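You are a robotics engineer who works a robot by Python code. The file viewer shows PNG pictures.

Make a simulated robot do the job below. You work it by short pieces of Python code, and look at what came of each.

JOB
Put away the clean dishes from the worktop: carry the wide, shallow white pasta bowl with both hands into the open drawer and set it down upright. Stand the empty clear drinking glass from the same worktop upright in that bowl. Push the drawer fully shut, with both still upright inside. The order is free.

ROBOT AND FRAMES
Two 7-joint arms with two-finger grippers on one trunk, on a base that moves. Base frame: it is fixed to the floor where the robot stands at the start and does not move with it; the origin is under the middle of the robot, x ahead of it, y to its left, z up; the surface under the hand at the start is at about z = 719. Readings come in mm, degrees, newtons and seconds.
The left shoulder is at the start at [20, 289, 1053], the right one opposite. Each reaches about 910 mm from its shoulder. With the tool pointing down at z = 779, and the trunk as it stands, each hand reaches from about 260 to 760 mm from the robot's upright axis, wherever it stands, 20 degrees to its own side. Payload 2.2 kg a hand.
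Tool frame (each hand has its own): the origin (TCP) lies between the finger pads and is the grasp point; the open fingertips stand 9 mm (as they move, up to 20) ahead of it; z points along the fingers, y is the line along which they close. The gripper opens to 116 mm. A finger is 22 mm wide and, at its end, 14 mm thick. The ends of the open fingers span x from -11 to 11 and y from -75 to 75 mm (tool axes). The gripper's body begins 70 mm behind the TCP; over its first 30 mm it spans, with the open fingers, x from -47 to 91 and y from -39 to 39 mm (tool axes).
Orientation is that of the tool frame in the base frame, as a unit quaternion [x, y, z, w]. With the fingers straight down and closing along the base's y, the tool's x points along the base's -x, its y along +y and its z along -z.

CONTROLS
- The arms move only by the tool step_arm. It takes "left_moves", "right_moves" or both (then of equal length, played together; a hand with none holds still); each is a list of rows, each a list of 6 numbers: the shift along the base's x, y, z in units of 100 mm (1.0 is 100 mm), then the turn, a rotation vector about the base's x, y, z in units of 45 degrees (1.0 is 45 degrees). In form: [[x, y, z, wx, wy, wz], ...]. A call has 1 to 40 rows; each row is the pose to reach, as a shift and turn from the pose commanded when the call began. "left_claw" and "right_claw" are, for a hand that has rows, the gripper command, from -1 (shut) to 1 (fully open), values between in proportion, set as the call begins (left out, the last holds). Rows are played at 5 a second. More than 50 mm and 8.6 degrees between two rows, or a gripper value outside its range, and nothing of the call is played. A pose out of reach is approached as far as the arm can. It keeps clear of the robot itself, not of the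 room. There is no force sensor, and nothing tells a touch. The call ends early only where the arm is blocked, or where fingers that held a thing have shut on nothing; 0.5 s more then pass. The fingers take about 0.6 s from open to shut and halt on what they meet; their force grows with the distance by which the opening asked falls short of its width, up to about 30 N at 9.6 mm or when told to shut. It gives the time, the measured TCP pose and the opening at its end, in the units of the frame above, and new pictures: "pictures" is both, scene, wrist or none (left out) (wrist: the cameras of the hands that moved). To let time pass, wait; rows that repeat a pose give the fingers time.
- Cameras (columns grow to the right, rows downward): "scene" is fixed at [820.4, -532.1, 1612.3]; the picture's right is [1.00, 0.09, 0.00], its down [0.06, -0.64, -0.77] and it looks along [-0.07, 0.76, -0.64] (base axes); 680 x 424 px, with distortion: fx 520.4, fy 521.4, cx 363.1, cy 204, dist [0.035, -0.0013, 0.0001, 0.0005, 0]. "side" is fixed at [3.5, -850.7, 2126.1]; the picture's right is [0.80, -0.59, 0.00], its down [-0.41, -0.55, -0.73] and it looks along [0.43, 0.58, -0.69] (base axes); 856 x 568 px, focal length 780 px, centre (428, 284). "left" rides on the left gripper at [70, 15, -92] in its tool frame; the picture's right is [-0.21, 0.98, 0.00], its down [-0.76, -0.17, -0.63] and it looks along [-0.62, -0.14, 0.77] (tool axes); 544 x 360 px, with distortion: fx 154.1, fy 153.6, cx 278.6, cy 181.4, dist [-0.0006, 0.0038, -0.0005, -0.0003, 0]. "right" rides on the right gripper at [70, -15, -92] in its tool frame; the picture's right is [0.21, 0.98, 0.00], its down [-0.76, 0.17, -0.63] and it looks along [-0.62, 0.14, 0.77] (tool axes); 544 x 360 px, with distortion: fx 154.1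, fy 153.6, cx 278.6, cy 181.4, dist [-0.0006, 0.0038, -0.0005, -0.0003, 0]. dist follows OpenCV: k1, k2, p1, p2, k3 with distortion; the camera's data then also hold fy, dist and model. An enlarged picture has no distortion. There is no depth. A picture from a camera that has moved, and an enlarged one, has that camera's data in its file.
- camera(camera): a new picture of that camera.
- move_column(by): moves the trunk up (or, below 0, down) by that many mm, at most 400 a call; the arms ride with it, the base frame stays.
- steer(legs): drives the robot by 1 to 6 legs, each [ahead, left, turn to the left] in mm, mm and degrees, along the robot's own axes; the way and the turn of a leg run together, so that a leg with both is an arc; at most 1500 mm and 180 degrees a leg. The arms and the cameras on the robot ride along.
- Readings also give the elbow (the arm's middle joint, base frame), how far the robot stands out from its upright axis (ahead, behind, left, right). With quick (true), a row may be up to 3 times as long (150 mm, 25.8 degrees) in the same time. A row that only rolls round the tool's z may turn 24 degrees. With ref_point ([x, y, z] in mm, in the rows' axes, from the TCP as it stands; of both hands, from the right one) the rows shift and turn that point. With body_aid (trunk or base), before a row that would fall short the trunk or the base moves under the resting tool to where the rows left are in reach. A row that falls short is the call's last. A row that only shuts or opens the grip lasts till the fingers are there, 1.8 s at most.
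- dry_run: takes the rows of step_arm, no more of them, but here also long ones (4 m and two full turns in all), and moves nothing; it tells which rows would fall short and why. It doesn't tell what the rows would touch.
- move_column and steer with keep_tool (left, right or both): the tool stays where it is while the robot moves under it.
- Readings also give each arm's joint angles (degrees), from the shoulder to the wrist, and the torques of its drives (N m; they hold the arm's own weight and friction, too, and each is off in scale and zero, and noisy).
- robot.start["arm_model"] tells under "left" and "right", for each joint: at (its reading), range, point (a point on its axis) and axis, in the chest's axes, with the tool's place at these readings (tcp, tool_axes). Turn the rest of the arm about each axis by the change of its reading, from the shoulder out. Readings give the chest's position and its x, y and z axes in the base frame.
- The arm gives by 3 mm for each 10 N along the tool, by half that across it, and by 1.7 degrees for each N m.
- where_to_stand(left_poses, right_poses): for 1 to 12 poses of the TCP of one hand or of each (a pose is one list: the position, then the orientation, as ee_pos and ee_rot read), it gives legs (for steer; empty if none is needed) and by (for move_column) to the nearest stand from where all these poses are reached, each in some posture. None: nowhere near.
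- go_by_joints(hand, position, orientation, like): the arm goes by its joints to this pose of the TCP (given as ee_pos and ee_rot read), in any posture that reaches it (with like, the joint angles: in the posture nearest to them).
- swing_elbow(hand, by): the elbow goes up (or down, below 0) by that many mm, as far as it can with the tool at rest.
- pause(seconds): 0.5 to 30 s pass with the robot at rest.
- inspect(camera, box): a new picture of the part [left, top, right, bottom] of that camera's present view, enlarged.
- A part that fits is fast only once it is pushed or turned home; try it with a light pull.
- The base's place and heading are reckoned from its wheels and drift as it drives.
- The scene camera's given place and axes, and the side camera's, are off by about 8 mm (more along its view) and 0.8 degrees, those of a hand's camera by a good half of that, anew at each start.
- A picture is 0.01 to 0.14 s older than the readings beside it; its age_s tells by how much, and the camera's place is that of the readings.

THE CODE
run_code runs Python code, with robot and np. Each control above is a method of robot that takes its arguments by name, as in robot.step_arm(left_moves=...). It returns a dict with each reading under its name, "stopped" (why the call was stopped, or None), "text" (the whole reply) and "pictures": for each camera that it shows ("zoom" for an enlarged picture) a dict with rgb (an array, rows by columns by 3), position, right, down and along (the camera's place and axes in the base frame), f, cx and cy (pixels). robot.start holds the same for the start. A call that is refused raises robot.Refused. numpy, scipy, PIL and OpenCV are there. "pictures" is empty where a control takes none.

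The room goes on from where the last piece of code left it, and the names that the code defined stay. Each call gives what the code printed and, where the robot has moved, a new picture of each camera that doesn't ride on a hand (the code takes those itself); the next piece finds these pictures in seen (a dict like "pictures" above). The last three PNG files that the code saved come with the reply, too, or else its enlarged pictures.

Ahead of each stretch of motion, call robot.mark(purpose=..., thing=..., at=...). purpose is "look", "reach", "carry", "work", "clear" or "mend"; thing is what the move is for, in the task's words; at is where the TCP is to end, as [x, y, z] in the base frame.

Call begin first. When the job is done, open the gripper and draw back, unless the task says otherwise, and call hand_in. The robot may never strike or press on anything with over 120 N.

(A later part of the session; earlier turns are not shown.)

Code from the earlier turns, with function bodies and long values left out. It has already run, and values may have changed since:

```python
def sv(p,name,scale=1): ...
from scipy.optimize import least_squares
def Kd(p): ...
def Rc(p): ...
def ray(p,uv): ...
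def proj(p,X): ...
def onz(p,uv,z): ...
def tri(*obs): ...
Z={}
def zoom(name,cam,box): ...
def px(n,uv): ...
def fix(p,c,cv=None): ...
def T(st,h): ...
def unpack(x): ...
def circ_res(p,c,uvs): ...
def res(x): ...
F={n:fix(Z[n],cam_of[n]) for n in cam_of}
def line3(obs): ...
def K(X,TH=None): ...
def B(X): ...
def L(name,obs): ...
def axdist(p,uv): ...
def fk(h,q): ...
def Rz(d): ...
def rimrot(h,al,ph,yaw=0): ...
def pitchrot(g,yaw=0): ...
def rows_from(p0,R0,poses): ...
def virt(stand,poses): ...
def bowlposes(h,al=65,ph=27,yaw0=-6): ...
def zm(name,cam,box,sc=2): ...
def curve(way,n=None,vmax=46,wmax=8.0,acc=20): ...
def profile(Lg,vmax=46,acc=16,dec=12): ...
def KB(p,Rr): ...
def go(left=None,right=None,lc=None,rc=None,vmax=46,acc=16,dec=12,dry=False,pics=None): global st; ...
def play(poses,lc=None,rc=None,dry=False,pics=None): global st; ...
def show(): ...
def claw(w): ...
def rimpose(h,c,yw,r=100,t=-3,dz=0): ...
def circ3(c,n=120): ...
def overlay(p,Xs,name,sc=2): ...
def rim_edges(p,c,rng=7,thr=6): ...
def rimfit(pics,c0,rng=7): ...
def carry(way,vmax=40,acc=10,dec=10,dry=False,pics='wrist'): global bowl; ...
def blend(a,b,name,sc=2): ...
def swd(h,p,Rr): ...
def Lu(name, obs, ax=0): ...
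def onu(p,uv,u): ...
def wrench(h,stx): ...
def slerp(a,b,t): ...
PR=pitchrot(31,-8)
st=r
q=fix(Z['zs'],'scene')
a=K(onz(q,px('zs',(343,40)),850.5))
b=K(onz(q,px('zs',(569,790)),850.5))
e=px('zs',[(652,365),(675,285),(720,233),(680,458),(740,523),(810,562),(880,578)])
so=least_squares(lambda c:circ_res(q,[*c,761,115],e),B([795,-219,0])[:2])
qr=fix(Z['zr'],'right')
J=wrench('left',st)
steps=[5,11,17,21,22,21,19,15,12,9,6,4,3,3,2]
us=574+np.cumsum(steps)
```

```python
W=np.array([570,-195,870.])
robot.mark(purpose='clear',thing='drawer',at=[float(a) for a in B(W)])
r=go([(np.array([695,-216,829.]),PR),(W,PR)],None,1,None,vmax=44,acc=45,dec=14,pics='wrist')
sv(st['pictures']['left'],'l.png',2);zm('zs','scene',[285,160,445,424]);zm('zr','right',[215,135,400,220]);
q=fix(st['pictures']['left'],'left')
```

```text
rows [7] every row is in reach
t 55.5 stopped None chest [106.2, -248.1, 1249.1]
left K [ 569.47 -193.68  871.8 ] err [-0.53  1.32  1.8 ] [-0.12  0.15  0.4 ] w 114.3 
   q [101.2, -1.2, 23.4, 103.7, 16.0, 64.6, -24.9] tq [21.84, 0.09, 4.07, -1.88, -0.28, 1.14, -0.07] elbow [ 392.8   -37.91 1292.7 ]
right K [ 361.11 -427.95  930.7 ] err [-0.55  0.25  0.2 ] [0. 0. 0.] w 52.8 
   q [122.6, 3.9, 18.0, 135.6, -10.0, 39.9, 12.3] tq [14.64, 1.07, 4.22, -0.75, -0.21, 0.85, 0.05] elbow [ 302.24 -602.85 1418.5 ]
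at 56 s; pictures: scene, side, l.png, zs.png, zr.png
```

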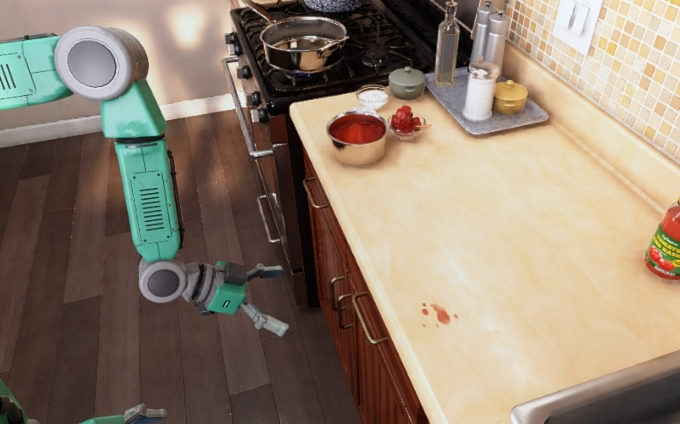

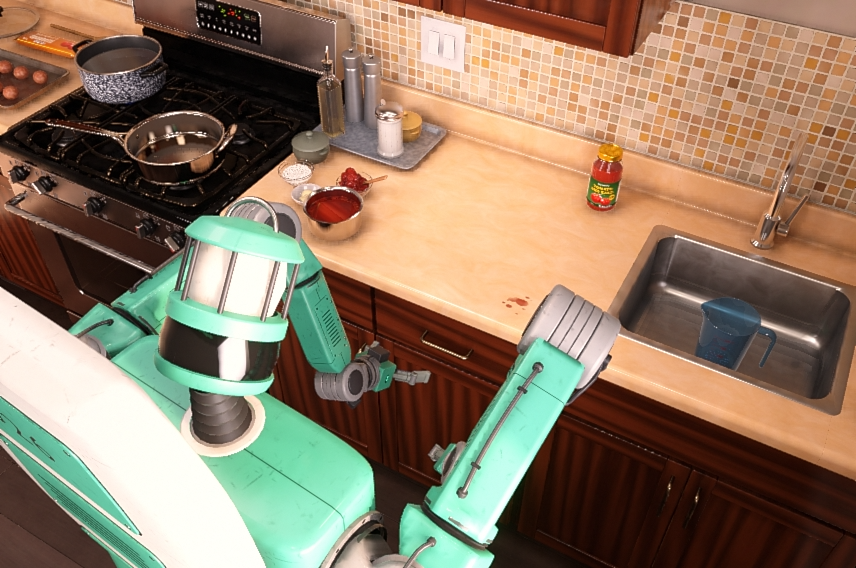

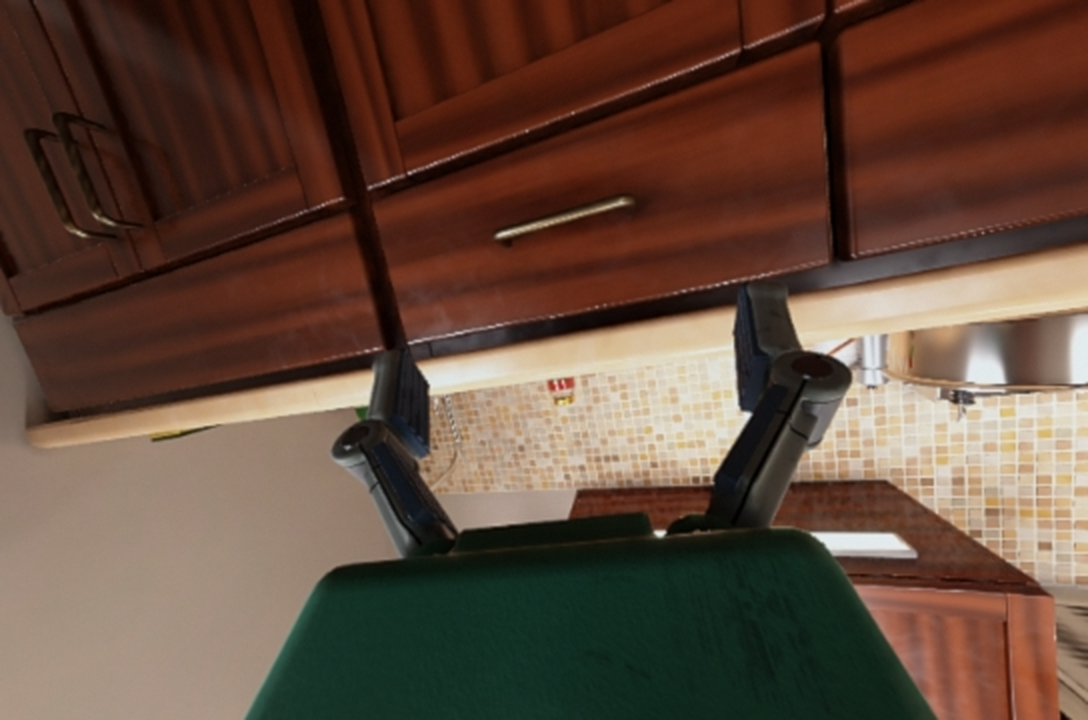

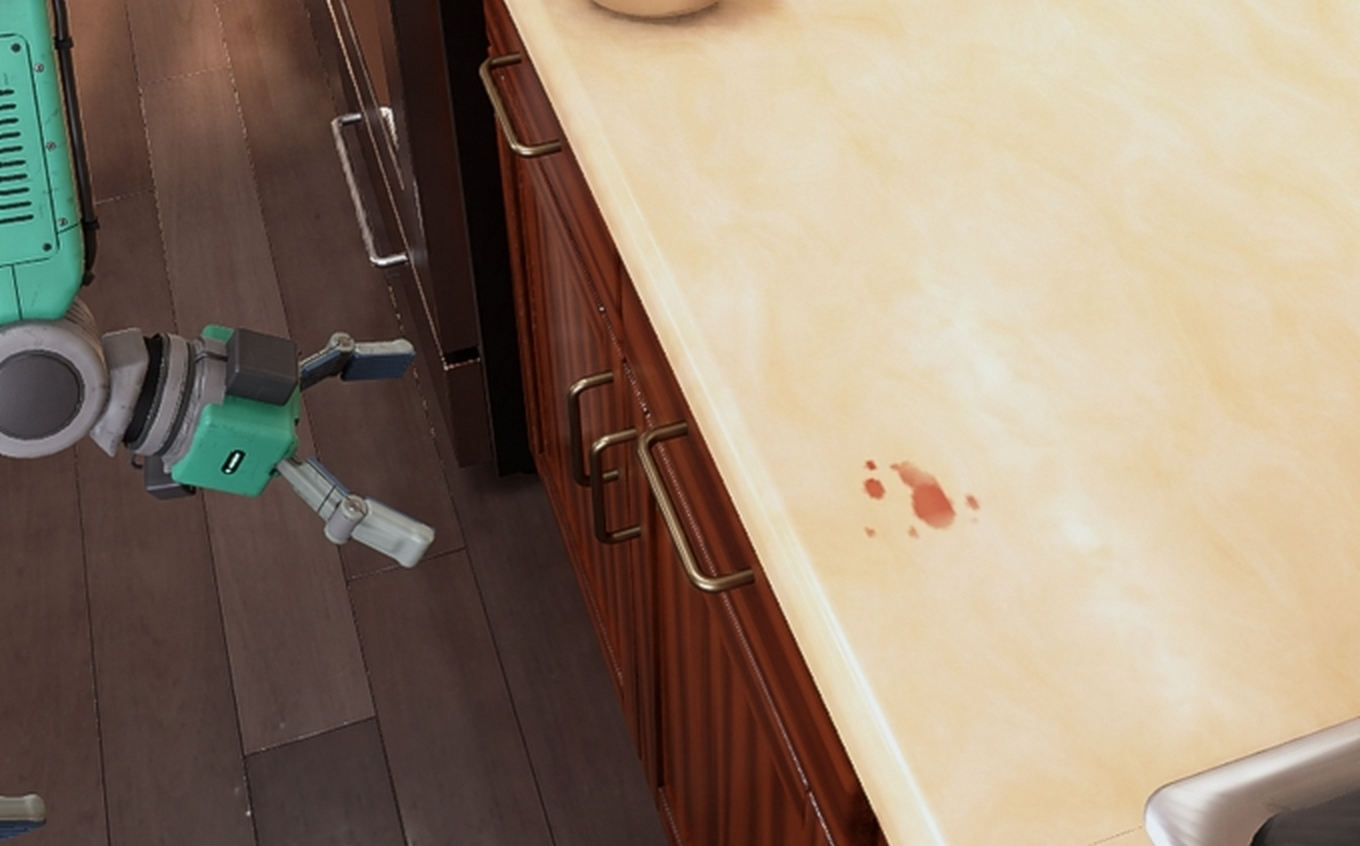

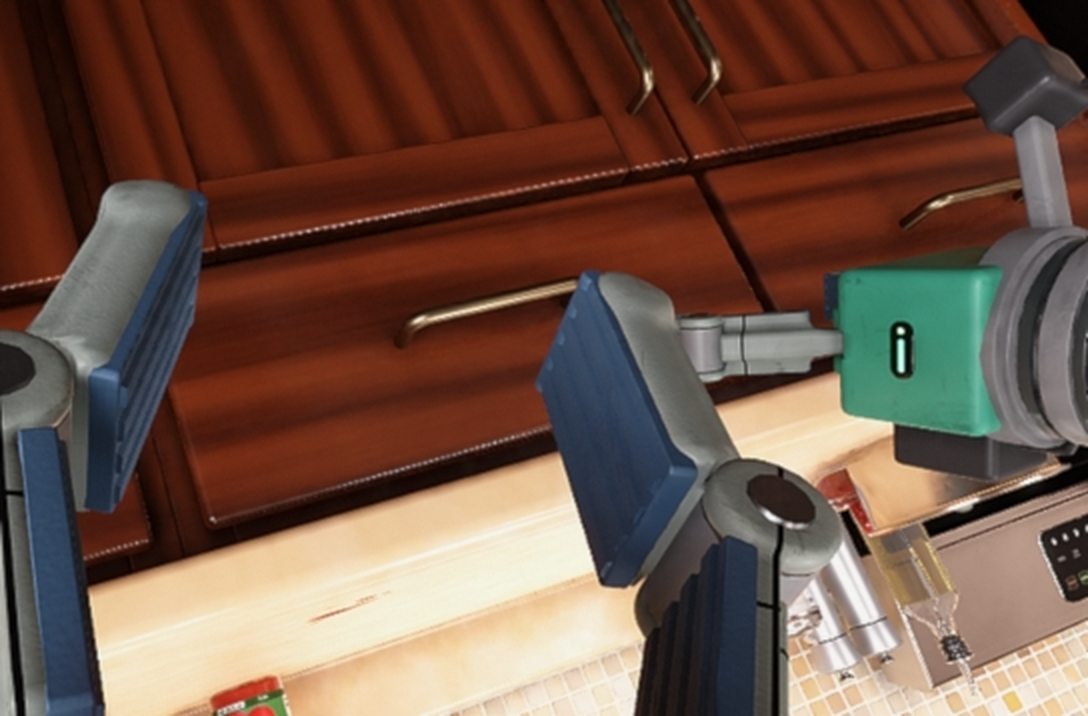

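Request:
hand_in()

```text
Handed in.
```

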